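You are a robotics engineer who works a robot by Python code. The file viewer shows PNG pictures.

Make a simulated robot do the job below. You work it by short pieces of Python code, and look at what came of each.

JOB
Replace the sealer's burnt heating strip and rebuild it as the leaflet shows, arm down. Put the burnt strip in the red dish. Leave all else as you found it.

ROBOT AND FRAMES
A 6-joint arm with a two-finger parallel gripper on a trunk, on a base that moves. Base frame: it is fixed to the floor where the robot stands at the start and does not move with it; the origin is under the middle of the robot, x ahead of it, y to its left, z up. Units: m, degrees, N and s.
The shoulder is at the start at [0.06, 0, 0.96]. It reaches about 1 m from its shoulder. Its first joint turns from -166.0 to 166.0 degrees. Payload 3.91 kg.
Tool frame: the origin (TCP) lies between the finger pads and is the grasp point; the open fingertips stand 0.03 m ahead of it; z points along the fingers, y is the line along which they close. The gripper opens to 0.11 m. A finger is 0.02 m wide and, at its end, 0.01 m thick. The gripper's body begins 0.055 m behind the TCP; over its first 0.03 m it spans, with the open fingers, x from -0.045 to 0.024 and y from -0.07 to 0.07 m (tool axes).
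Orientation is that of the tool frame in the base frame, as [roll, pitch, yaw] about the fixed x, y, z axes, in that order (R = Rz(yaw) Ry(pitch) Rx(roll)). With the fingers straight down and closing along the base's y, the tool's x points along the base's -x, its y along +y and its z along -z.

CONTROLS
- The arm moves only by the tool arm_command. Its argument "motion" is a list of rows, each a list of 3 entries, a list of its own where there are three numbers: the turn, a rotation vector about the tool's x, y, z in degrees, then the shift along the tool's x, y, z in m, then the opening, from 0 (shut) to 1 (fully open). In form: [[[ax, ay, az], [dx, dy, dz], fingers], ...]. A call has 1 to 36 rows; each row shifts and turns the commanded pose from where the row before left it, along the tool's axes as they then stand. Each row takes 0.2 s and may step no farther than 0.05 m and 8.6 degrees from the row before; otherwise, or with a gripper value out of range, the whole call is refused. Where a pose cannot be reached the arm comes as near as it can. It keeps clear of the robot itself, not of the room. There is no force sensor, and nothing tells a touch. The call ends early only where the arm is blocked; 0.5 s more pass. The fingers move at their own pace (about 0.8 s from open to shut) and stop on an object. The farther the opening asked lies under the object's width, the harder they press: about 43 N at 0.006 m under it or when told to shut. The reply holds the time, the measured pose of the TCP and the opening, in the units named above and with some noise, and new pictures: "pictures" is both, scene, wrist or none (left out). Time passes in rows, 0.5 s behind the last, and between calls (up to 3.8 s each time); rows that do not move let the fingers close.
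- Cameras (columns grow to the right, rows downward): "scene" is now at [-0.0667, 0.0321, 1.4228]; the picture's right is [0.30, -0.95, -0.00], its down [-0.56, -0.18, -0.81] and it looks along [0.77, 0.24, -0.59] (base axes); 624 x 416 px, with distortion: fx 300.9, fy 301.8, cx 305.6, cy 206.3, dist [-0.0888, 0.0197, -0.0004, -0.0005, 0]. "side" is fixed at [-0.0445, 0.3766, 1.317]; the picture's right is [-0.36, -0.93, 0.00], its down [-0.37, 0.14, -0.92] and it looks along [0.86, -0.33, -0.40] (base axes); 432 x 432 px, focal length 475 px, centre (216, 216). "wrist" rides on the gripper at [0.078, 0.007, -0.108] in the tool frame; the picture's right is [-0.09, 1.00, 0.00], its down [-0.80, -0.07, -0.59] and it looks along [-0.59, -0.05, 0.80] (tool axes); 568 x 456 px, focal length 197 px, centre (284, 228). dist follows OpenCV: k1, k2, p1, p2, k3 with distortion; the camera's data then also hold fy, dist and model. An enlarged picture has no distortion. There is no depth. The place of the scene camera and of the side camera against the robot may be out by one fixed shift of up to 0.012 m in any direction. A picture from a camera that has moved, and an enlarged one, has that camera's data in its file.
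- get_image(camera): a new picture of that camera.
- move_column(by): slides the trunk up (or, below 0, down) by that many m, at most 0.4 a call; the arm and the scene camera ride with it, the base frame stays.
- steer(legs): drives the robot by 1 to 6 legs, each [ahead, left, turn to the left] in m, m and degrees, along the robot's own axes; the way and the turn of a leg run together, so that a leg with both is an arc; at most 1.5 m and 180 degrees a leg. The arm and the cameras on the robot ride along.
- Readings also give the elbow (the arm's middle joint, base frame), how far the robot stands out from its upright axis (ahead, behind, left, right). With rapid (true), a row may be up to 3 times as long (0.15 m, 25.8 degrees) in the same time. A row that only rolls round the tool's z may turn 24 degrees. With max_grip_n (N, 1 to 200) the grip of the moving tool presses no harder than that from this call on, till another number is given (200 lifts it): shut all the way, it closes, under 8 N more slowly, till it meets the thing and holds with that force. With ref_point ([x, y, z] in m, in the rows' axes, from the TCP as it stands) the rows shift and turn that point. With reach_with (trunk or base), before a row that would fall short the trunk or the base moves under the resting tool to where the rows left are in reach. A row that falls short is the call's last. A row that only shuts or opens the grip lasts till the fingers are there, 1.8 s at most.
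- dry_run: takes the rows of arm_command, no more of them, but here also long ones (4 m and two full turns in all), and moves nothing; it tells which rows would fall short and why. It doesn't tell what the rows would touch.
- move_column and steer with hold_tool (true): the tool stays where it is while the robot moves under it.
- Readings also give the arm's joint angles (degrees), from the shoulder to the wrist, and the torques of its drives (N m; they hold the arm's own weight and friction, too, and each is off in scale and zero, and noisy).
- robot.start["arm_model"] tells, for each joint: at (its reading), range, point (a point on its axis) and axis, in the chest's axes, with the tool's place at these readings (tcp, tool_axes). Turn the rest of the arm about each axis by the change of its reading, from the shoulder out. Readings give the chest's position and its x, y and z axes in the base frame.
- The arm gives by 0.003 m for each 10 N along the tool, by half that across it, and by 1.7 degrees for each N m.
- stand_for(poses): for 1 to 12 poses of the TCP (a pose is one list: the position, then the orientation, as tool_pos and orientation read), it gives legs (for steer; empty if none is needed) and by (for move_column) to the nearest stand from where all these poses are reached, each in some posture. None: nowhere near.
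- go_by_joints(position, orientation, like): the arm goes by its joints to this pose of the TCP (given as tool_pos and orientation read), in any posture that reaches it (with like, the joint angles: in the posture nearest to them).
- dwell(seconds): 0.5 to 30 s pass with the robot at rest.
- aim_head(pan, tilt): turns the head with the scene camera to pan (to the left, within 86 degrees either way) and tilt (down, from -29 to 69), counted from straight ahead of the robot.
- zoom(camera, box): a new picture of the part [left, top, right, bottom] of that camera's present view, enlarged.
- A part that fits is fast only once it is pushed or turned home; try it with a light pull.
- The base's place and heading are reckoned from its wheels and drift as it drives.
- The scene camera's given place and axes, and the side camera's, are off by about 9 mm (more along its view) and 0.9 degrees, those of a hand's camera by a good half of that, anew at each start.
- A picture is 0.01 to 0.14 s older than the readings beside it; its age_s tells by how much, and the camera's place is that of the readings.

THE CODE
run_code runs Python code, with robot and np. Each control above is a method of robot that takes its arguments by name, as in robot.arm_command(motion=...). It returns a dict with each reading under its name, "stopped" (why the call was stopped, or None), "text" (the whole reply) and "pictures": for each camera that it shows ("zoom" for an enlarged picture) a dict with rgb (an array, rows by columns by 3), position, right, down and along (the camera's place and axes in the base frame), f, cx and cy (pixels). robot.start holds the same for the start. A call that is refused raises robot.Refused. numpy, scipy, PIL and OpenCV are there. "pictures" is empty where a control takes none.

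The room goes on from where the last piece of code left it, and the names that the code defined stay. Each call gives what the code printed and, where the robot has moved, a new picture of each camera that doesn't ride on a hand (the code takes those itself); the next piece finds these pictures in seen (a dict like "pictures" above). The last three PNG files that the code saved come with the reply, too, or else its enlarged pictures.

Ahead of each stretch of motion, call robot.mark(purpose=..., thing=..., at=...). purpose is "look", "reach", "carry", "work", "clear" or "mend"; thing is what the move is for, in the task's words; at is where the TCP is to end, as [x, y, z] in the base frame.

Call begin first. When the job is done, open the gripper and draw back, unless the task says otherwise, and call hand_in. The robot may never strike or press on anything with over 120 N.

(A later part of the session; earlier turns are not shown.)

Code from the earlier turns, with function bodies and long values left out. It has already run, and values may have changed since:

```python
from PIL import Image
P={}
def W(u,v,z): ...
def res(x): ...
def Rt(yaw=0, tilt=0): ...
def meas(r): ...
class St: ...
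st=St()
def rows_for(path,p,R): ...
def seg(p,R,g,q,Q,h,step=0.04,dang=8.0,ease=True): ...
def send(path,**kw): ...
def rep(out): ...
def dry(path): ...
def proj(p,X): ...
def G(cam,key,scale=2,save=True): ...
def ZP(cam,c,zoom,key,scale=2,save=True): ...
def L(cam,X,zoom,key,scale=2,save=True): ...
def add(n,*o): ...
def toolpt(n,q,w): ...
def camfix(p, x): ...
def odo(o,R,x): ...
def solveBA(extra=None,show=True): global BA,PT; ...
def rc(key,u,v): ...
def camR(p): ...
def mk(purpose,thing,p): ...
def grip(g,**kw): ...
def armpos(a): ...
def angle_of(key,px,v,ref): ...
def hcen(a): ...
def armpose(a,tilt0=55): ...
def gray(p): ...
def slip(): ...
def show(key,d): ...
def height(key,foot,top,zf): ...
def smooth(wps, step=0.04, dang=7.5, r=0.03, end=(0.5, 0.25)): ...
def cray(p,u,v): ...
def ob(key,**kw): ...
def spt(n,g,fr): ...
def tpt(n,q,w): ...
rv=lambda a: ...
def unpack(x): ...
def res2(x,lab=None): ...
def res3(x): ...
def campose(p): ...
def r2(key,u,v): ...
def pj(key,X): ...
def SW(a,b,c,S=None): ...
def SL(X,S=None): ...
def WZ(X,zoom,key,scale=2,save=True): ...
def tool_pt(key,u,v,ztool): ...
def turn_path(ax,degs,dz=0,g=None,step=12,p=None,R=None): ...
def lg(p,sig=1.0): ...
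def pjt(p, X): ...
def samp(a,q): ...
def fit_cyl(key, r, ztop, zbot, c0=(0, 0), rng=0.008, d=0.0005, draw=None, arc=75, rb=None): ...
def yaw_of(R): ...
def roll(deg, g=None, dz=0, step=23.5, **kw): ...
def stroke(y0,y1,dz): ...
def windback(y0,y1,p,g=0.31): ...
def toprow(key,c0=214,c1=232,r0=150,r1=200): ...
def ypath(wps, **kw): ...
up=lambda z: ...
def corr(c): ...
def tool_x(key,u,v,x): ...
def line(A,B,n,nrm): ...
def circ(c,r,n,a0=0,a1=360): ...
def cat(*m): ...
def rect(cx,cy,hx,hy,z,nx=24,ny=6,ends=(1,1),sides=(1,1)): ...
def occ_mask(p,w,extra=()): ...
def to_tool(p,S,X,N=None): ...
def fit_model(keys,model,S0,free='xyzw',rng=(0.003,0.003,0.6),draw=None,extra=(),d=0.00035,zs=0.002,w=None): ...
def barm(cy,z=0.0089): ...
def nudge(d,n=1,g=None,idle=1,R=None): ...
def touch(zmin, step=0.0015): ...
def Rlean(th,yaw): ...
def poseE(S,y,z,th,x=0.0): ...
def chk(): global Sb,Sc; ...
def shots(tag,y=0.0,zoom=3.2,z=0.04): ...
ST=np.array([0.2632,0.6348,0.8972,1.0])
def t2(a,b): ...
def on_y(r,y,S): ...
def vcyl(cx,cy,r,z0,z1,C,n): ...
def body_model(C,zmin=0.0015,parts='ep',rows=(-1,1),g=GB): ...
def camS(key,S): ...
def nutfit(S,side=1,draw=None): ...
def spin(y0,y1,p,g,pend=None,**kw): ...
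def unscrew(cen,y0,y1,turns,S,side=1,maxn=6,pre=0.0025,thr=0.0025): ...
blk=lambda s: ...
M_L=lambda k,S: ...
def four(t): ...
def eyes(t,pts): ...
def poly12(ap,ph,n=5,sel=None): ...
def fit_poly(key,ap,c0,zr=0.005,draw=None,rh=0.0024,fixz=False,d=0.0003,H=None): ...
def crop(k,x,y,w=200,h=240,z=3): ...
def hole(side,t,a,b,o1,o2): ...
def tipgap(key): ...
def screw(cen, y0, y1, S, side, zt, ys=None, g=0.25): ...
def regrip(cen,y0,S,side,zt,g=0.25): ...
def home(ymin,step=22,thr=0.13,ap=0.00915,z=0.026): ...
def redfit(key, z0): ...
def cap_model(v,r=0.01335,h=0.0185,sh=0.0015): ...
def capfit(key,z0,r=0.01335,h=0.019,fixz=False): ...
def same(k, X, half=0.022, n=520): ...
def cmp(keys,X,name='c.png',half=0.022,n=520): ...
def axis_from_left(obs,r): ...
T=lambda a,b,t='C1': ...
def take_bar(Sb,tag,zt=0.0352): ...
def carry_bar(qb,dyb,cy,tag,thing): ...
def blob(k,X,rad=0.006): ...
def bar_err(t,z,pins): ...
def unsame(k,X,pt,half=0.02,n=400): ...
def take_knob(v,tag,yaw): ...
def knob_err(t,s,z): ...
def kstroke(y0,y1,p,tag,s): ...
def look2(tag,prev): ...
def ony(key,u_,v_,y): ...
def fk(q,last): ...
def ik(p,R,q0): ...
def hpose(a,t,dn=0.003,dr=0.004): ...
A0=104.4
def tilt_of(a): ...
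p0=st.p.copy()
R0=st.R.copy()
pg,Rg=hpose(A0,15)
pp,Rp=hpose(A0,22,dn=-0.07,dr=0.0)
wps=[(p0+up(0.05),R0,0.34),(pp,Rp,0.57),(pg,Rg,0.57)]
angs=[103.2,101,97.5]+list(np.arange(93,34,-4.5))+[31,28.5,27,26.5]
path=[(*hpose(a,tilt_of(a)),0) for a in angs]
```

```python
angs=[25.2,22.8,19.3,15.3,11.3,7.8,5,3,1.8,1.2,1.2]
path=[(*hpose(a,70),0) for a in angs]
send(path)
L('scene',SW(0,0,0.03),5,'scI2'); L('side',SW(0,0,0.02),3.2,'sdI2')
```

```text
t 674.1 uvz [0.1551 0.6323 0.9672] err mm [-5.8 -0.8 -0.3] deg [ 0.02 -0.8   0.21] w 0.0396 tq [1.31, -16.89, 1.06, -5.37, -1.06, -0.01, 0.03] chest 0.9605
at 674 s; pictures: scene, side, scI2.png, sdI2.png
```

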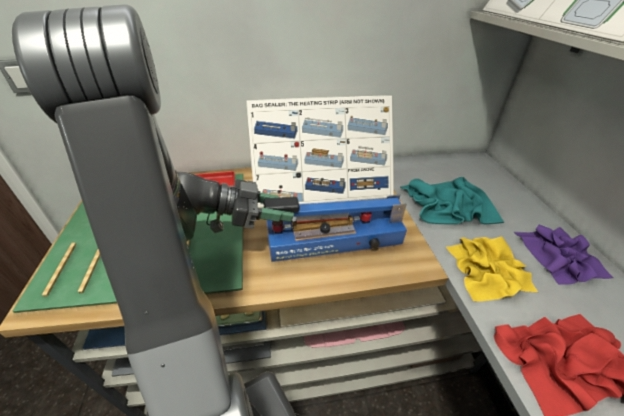

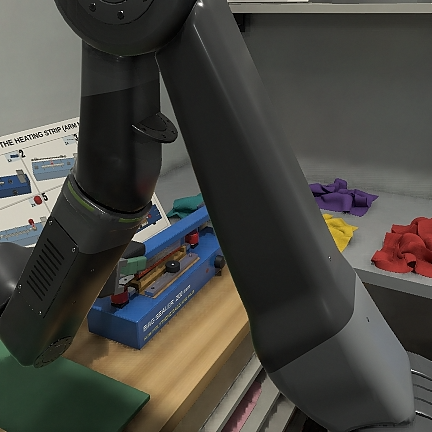

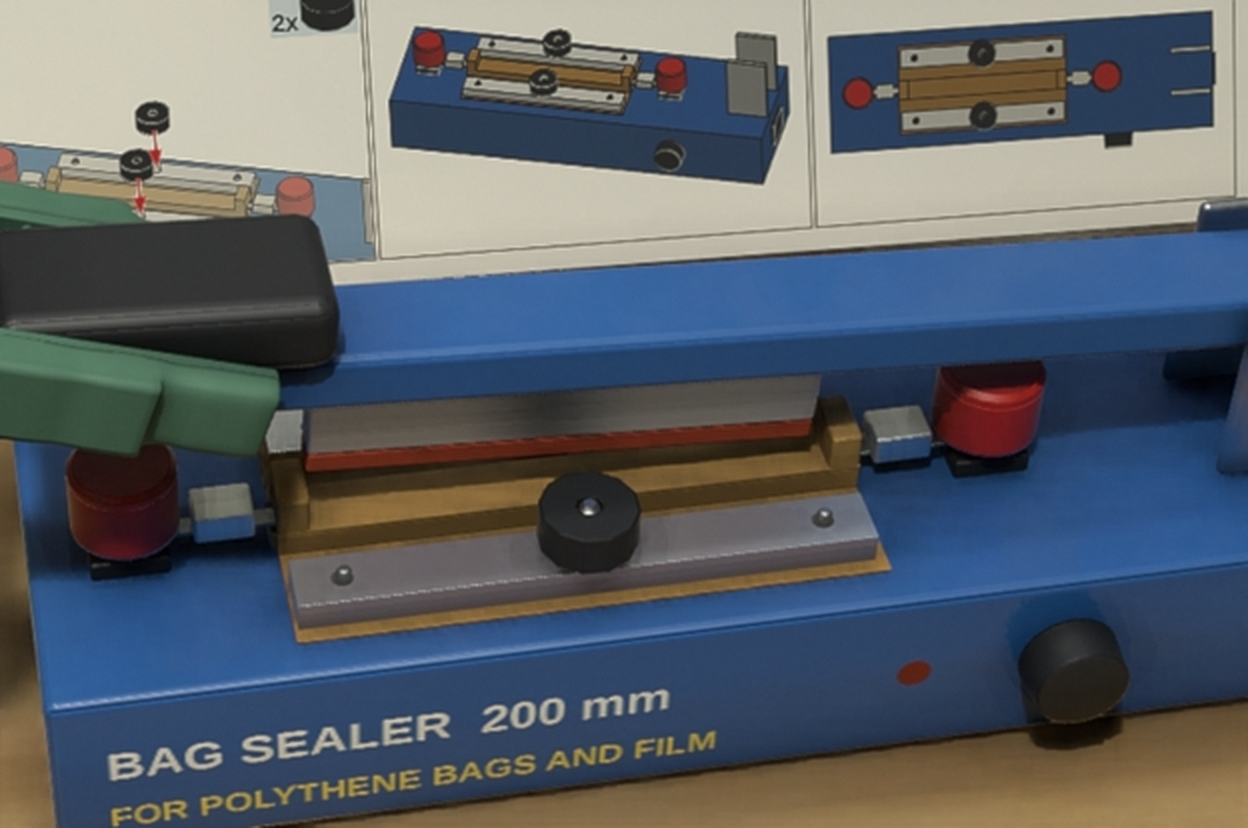

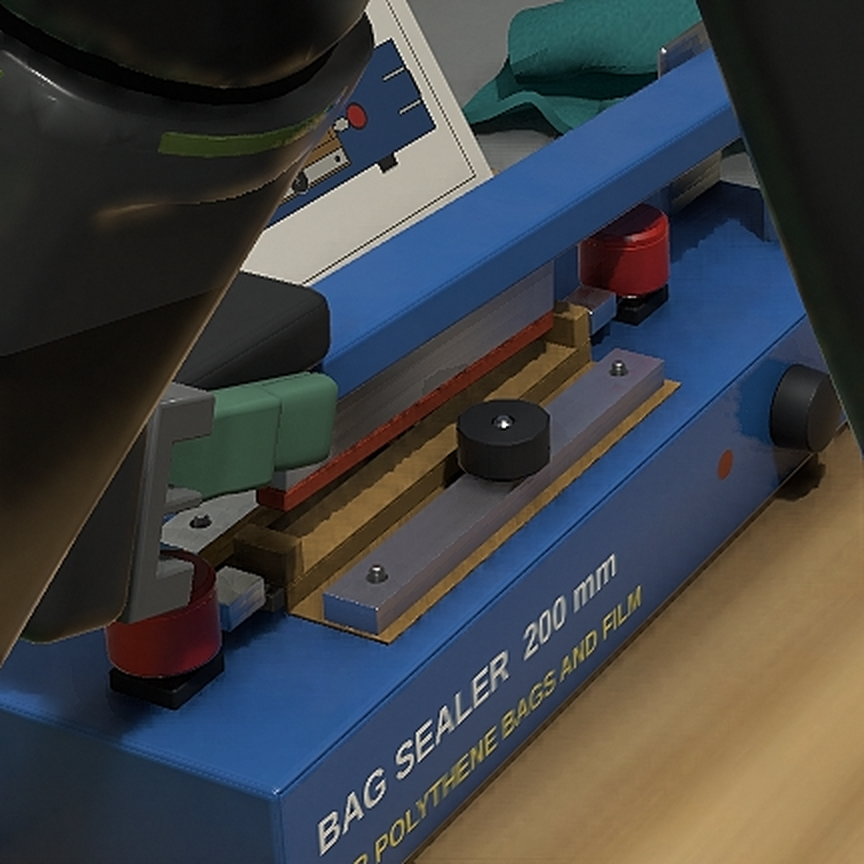

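```python
print(T((288,510),(307,470),'I2')); print(T((551,330),(811,433),'I2'))
print(T((300,565),(308,528),'I2'))
```

```text
(array([-0.0638, -0.005 ,  0.0238]), [0.0001, 0.0001])
(array([ 0.0643, -0.0021,  0.0138]), [0.0003, 0.0003])
(array([-0.0643, -0.0083,  0.0084]), [0.0008, 0.0008])
at 674 s; pictures: none, as the robot has not moved
```

```python
mk('work',"sealer's arm",hpose(-2.2,70)[0])
path=[(*hpose(a,70),0) for a in (0.3,-0.8,-1.5,-1.8,-1.8)]
send(path)
L('scene',SW(0,0,0.03),5,'scI3'); L('side',SW(0,0,0.02),3.2,'sdI3')
```

```text
t 675.2 uvz [0.1557 0.6334 0.9521] err mm [-4.2  0.4 -0.4] deg [ 0.02 -0.8   0.21] w 0.0399 tq [1.32, -17.17, 1.03, -4.25, -0.61, 0.3, 0.0] chest 0.961
at 675 s; pictures: scene, side, scI3.png, sdI3.png
```

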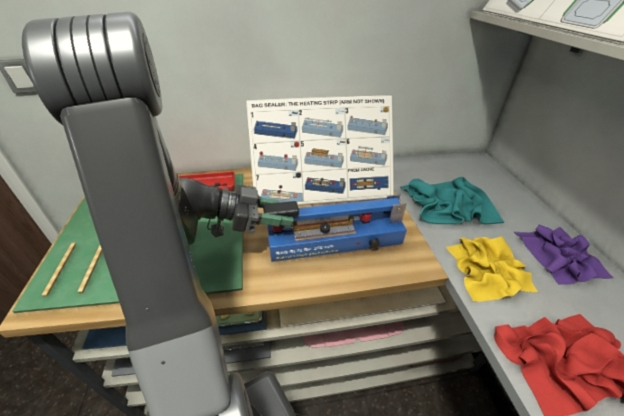

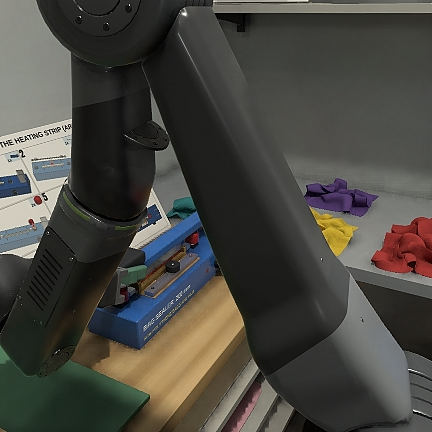

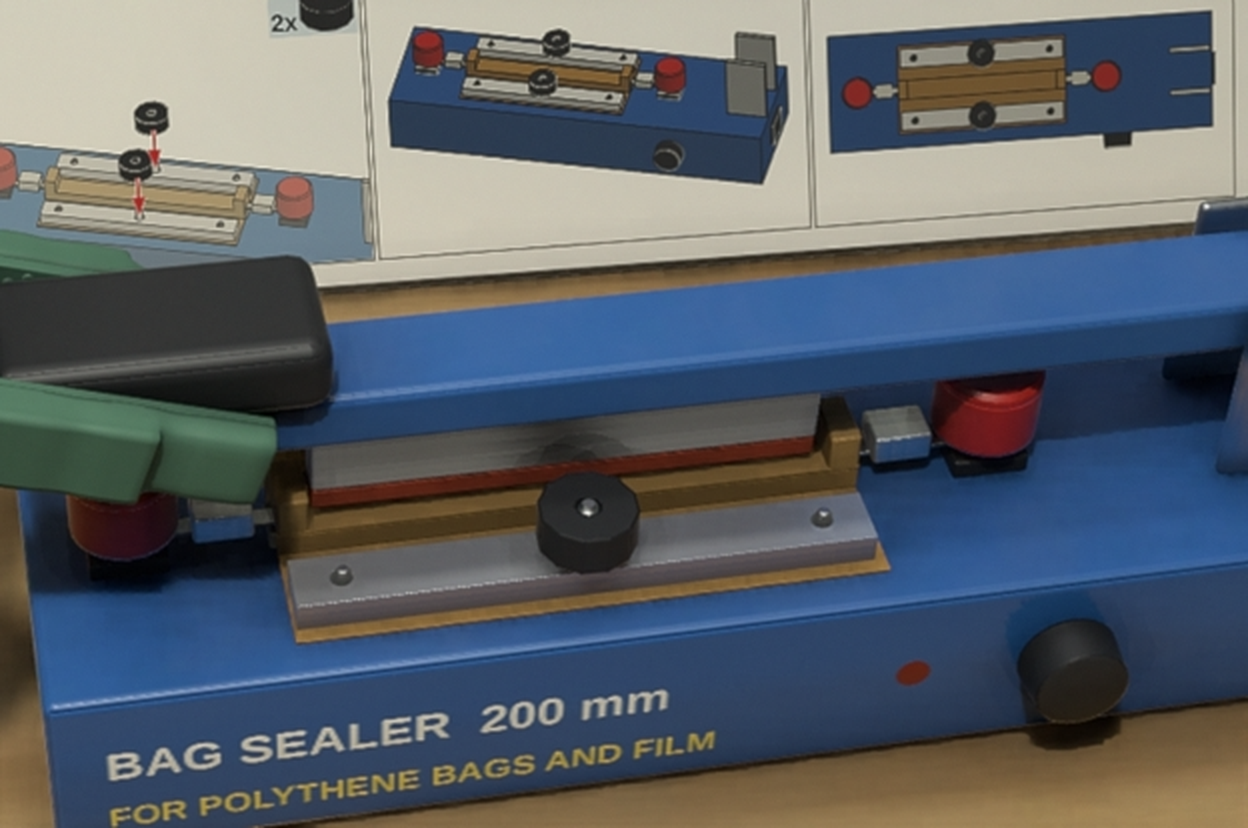

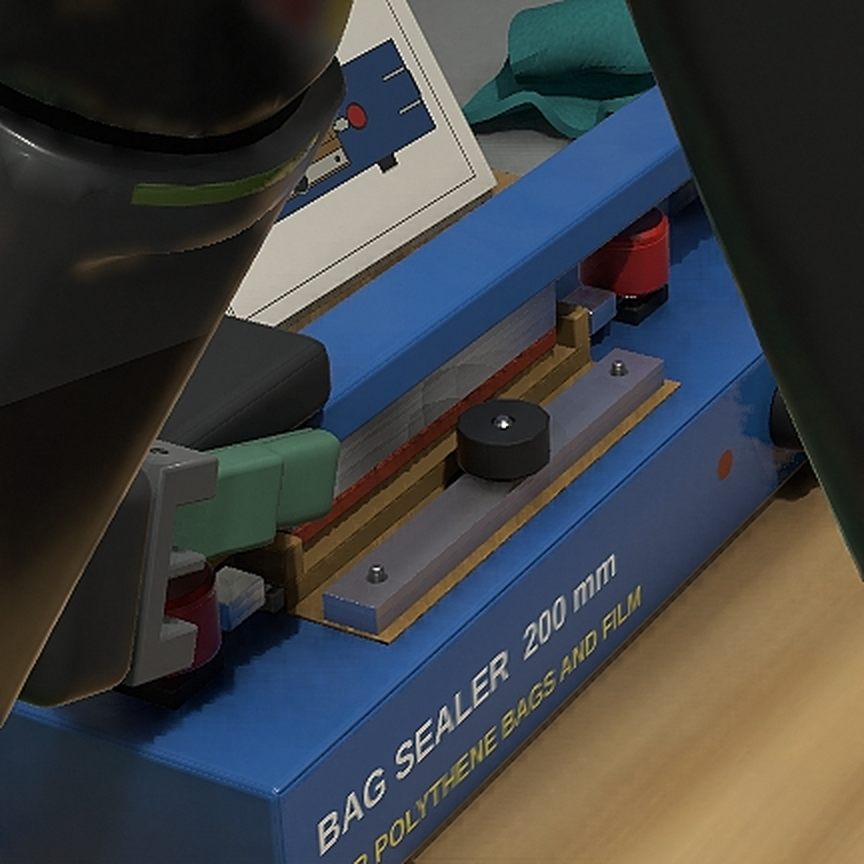

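```python
for k in ['sc1','sd0','sd1','sd2','sc2','sc3','sd3','sd4','sa']:
    p=P[k]; print(k,p['rgb'].shape,round(p['f']),np.round(p['position'],3),pj(k,SW(0,0,0.02,ST))[0].round(0), p['s'])
print(T((555,345),(812,449),'I3'))
```

```text
sc1 (414, 624, 3) 1776 [-0.067  0.032  1.423] [739. 586.] 2
sd0 (432, 432, 3) 1139 [-0.044  0.377  1.317] [214. 184.] 1
sd1 (432, 432, 3) 2413 [-0.044  0.377  1.317] [854. 270.] 2
sd2 (432, 432, 3) 2413 [-0.044  0.377  1.317] [ 41. 677.] 2
sc2 (414, 624, 3) 1624 [-0.067  0.032  1.423] [2194.  610.] 2
sc3 (414, 624, 3) 955 [-0.067  0.032  1.423] [1772.  134.] 2
sd3 (432, 432, 3) 1367 [-0.044  0.377  1.317] [-708.  758.] 2
sd4 (432, 432, 3) 1465 [-0.044  0.377  1.317] [ 611. -175.] 2
sa (414, 624, 3) 583 [-0.067  0.032  1.423] [969. -34.] 2
(array([ 0.0649, -0.0029,  0.009 ]), [0.0003, 0.0003])
at 675 s; pictures: none, as the robot has not moved
```

```python
Xc=SW(-0.02,0,0.025,ST)
a=np.hstack([(np.clip(same(k,Xc,0.085,640)/255.,0,1)**0.75*255).astype(np.uint8) for k in ('sc1','scI3')])
b=np.hstack([(np.clip(same(k,Xc,0.06,640)/255.,0,1)**0.75*255).astype(np.uint8) for k in ('sd0','sdI3')])
im=np.vstack([a,b])
for y in range(0,1280,40): im[y,::6]=(255,255,0)
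Image.fromarray(im).save('c.png')
```

```text
at 675 s; pictures: c.png
```

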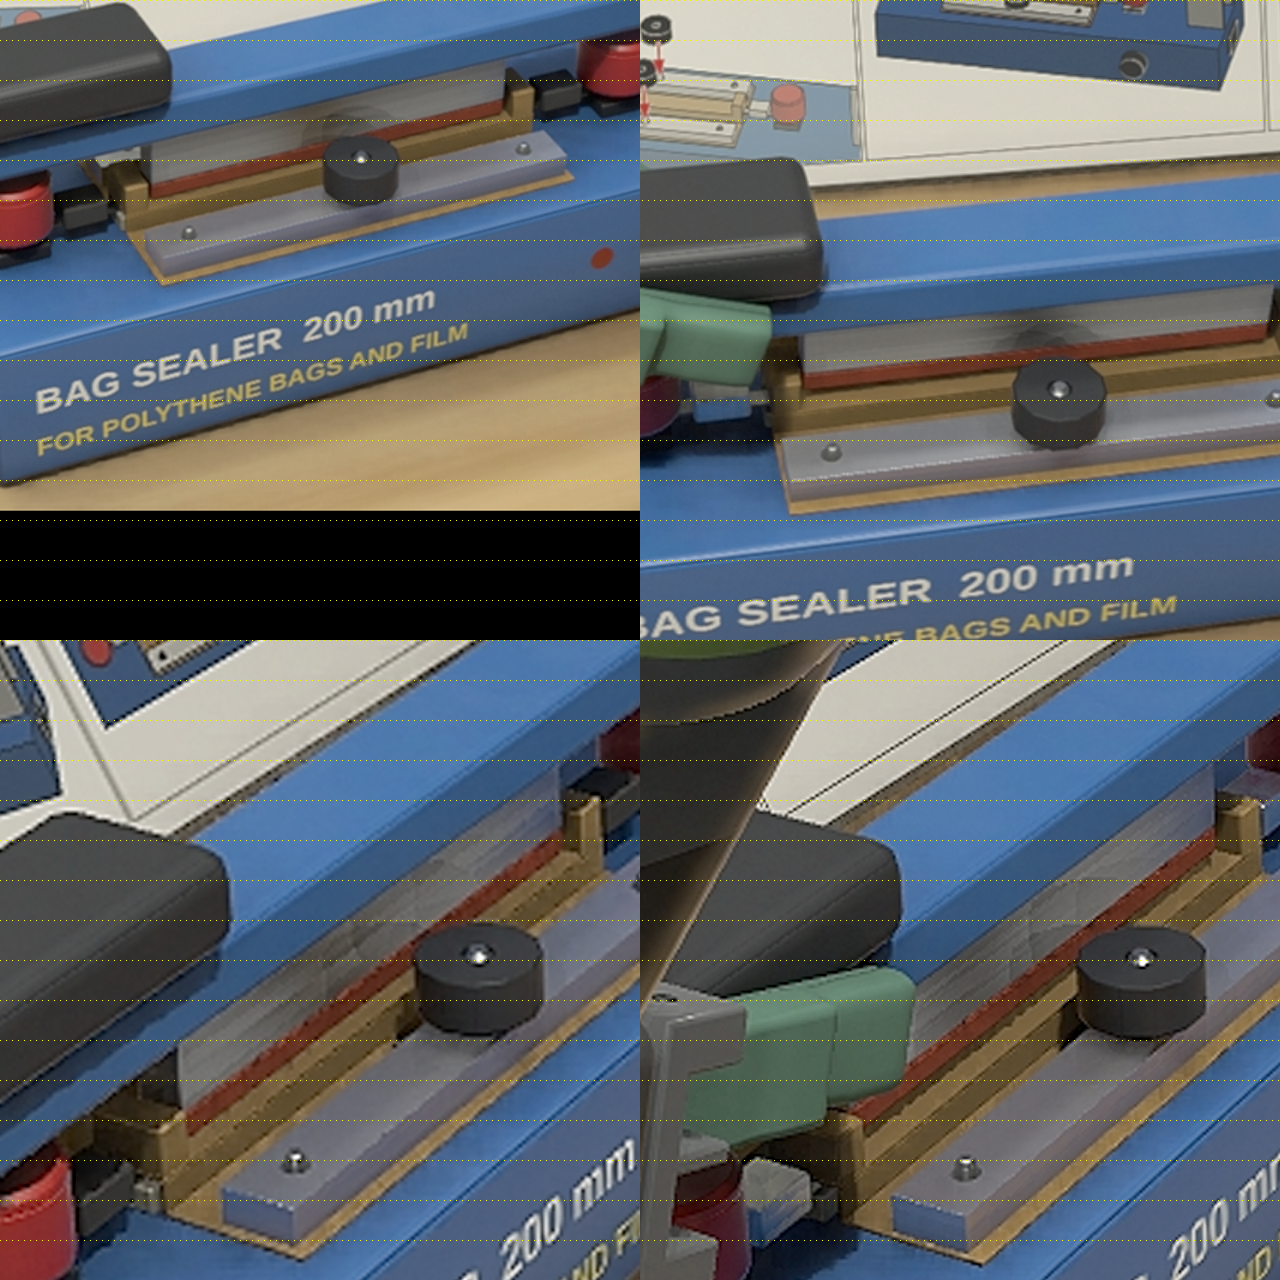

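```python
path=[(*hpose(a,70),0) for a in (-2.25,-2.65,-2.65)]
send(path)
L('scene',SW(0,0,0.03),5,'scI4',save=False); L('side',SW(0,0,0.02),3.2,'sdI4',save=False)
a=np.hstack([(np.clip(same(k,Xc,0.06,640)/255.,0,1)**0.75*255).astype(np.uint8) for k in ('scI3','scI4')])
b=np.hstack([(np.clip(same(k,Xc,0.06,640)/255.,0,1)**0.75*255).astype(np.uint8) for k in ('sd0','sdI4')])
im=np.vstack([a,b])
for y in range(0,1280,40): im[y,::6]=(255,255,0)
Image.fromarray(im).save('c.png')
```

```text
t 675.9 uvz [0.1553 0.6331 0.9496] err mm [-4.6  0.   1.4] deg [ 0.08 -0.7   0.5 ] w 0.0401 tq [0.96, -14.95, 0.97, -3.36, 0.12, -0.69, 0.01] chest 0.9612
at 676 s; pictures: scene, side, c.png
```

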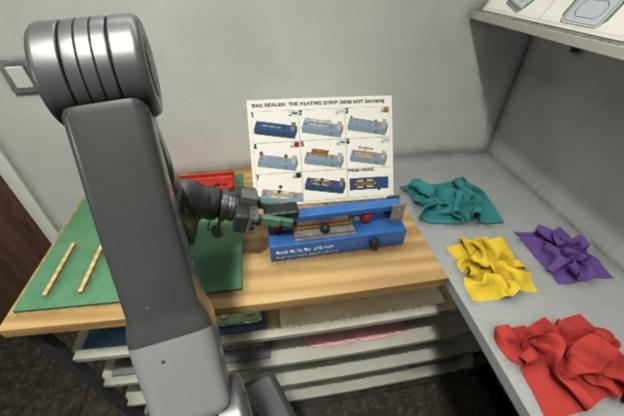

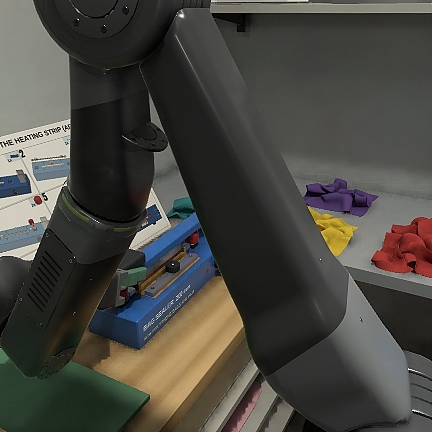

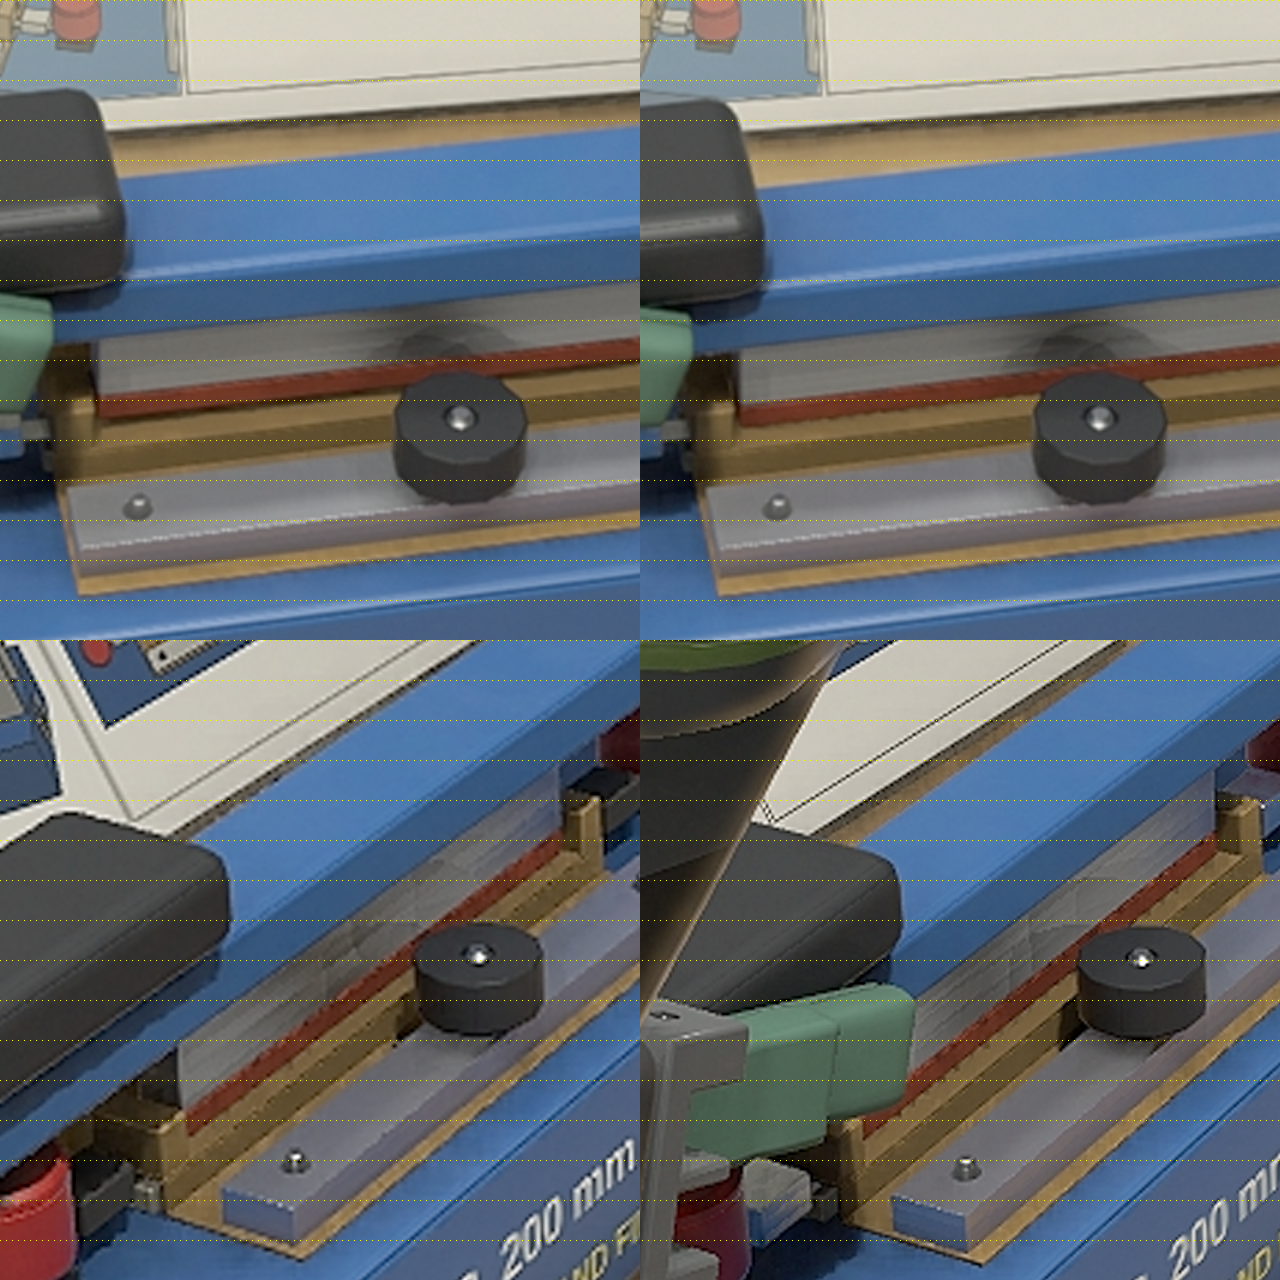

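```python
p0=st.p.copy(); R0=st.R.copy(); pe=W(0.10,0.59,1.10)
mk('clear',"sealer's arm",pe)
grip(0.58)
path=smooth([(p0+up(0.05)-R0[:,2]*0.025,R0,0.7),(pe,Rt(0,50),0.9)],r=[0.04])
dry(path); send(path)
L('scene',SW(0.03,0,0.02),4,'scJ1'); L('side',SW(0.02,0,0.02),2.6,'sdJ1')
```

```text
t 676.7 uvz [0.1566 0.6336 0.9471] err mm [-3.2  0.6 -1.1] deg [0.07 0.   0.4 ] w 0.0637 tq [-0.55, -17.9, 0.99, -4.13, -0.71, 0.94, -0.01] chest 0.9609
every row is in reach
t 679.2 uvz [0.0965 0.5899 1.099 ] err mm [-3.5 -0.1 -1. ] deg [-0.13 -0.1   0.06] w 0.099 tq [-0.81, -11.67, 0.96, -7.73, -1.59, 0.44, 0.03] chest 0.961
at 679 s; pictures: scene, side, scJ1.png, sdJ1.png
```

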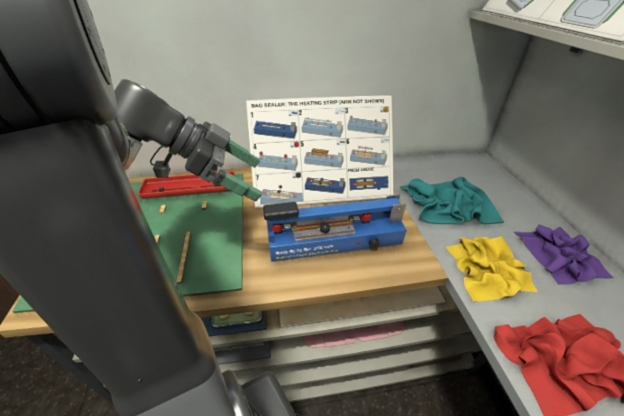

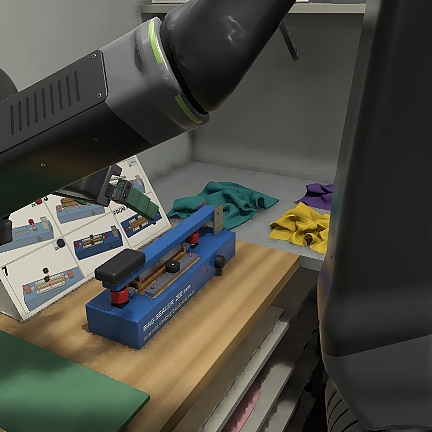

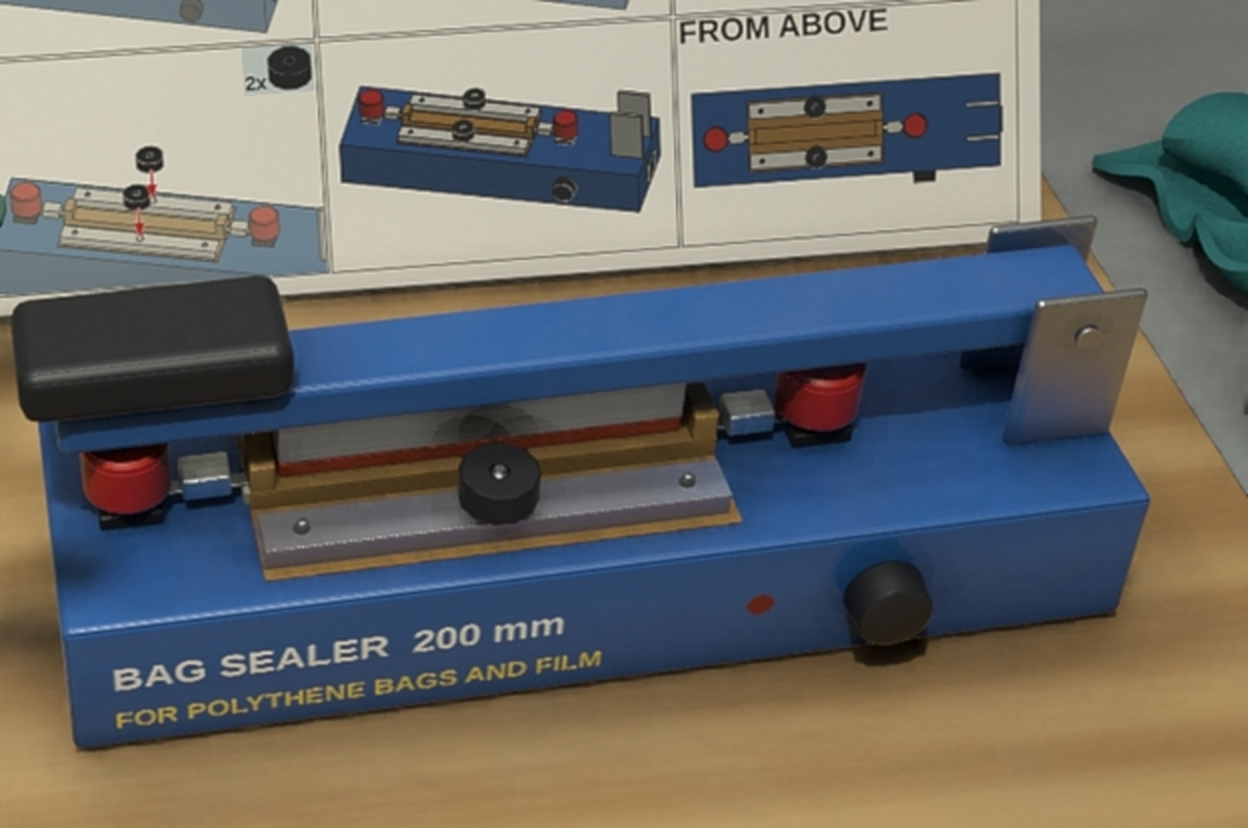

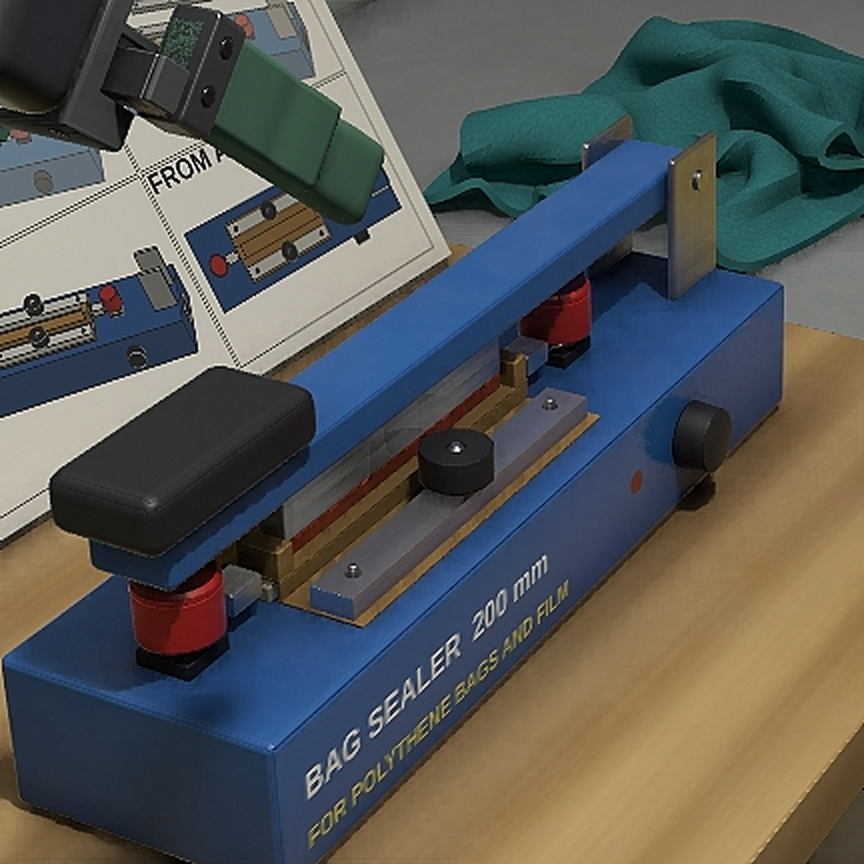

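```python
ZP('scene',np.array([186,190]),4.5,'scJ2')
s0=robot.start['pictures']
now=robot.get_image(camera='side')['pictures']['side']['rgb']
Image.fromarray(np.hstack([s0['side']['rgb'],now])).resize((1296,648)).save('c.png')
Image.fromarray(s0['scene']['rgb']).resize((1248,832)).save('d.png')
```

```text
at 679 s; pictures: scJ2.png, c.png, d.png
```

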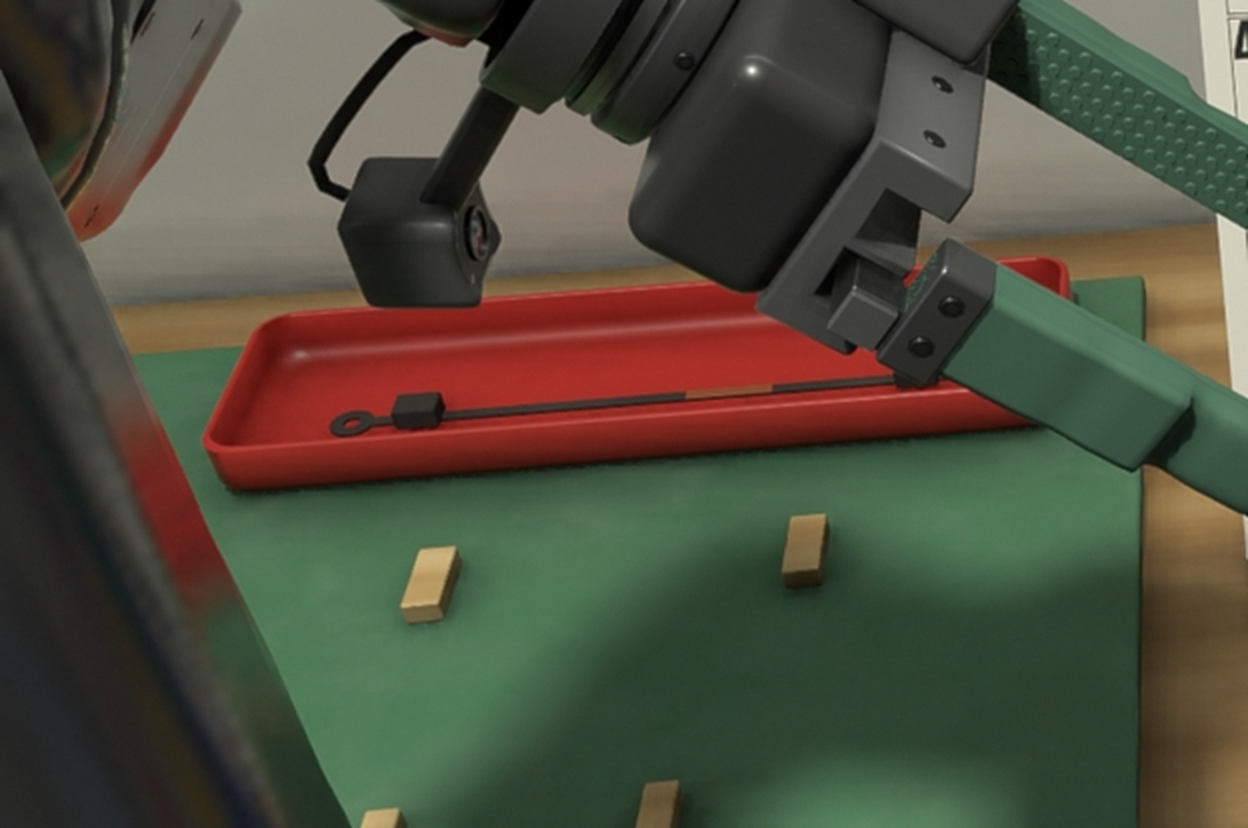

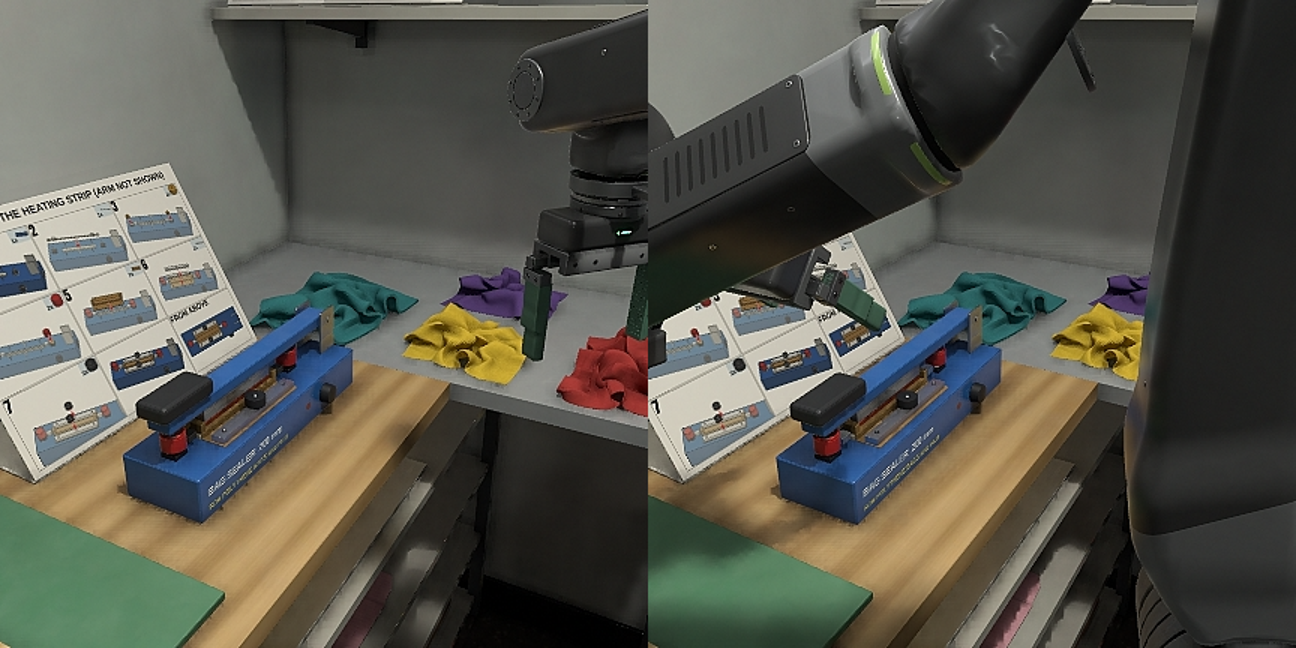

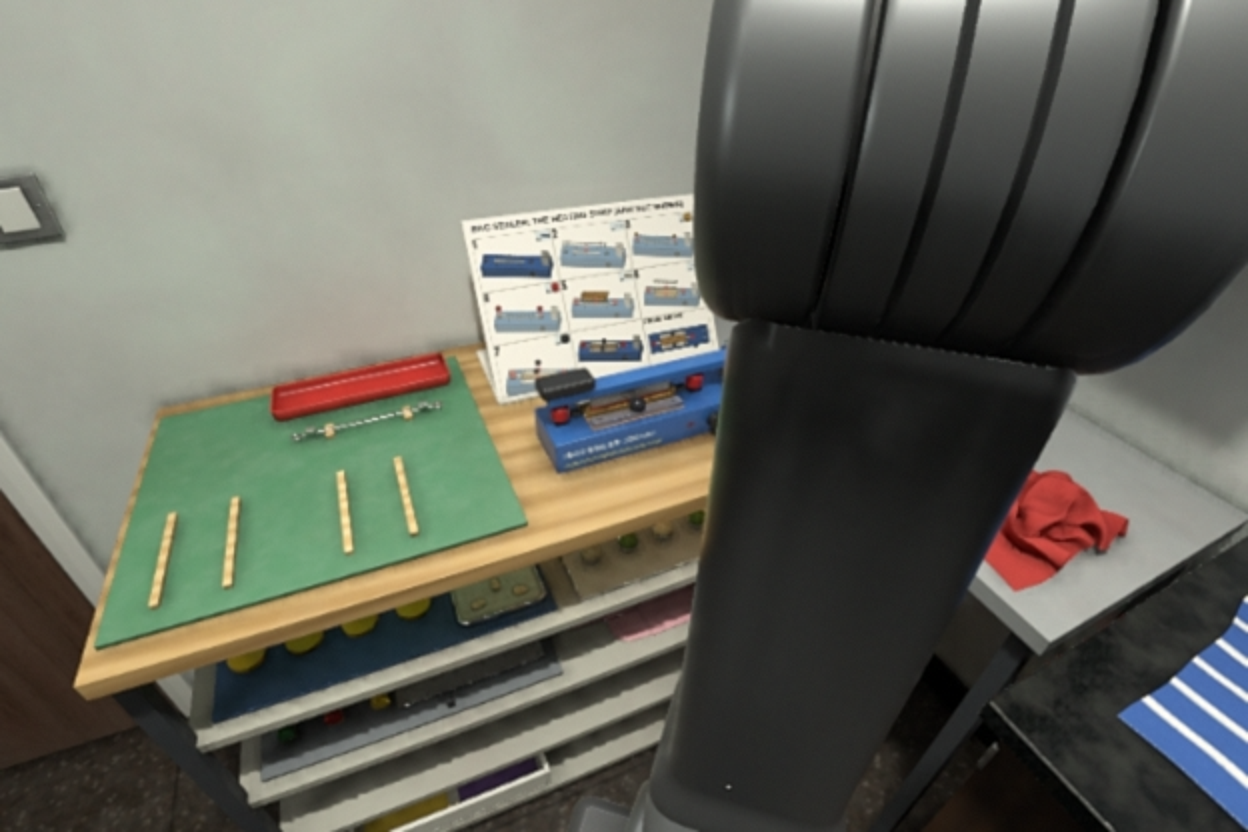

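Request:
hand_in()

```text
Handed in.
```

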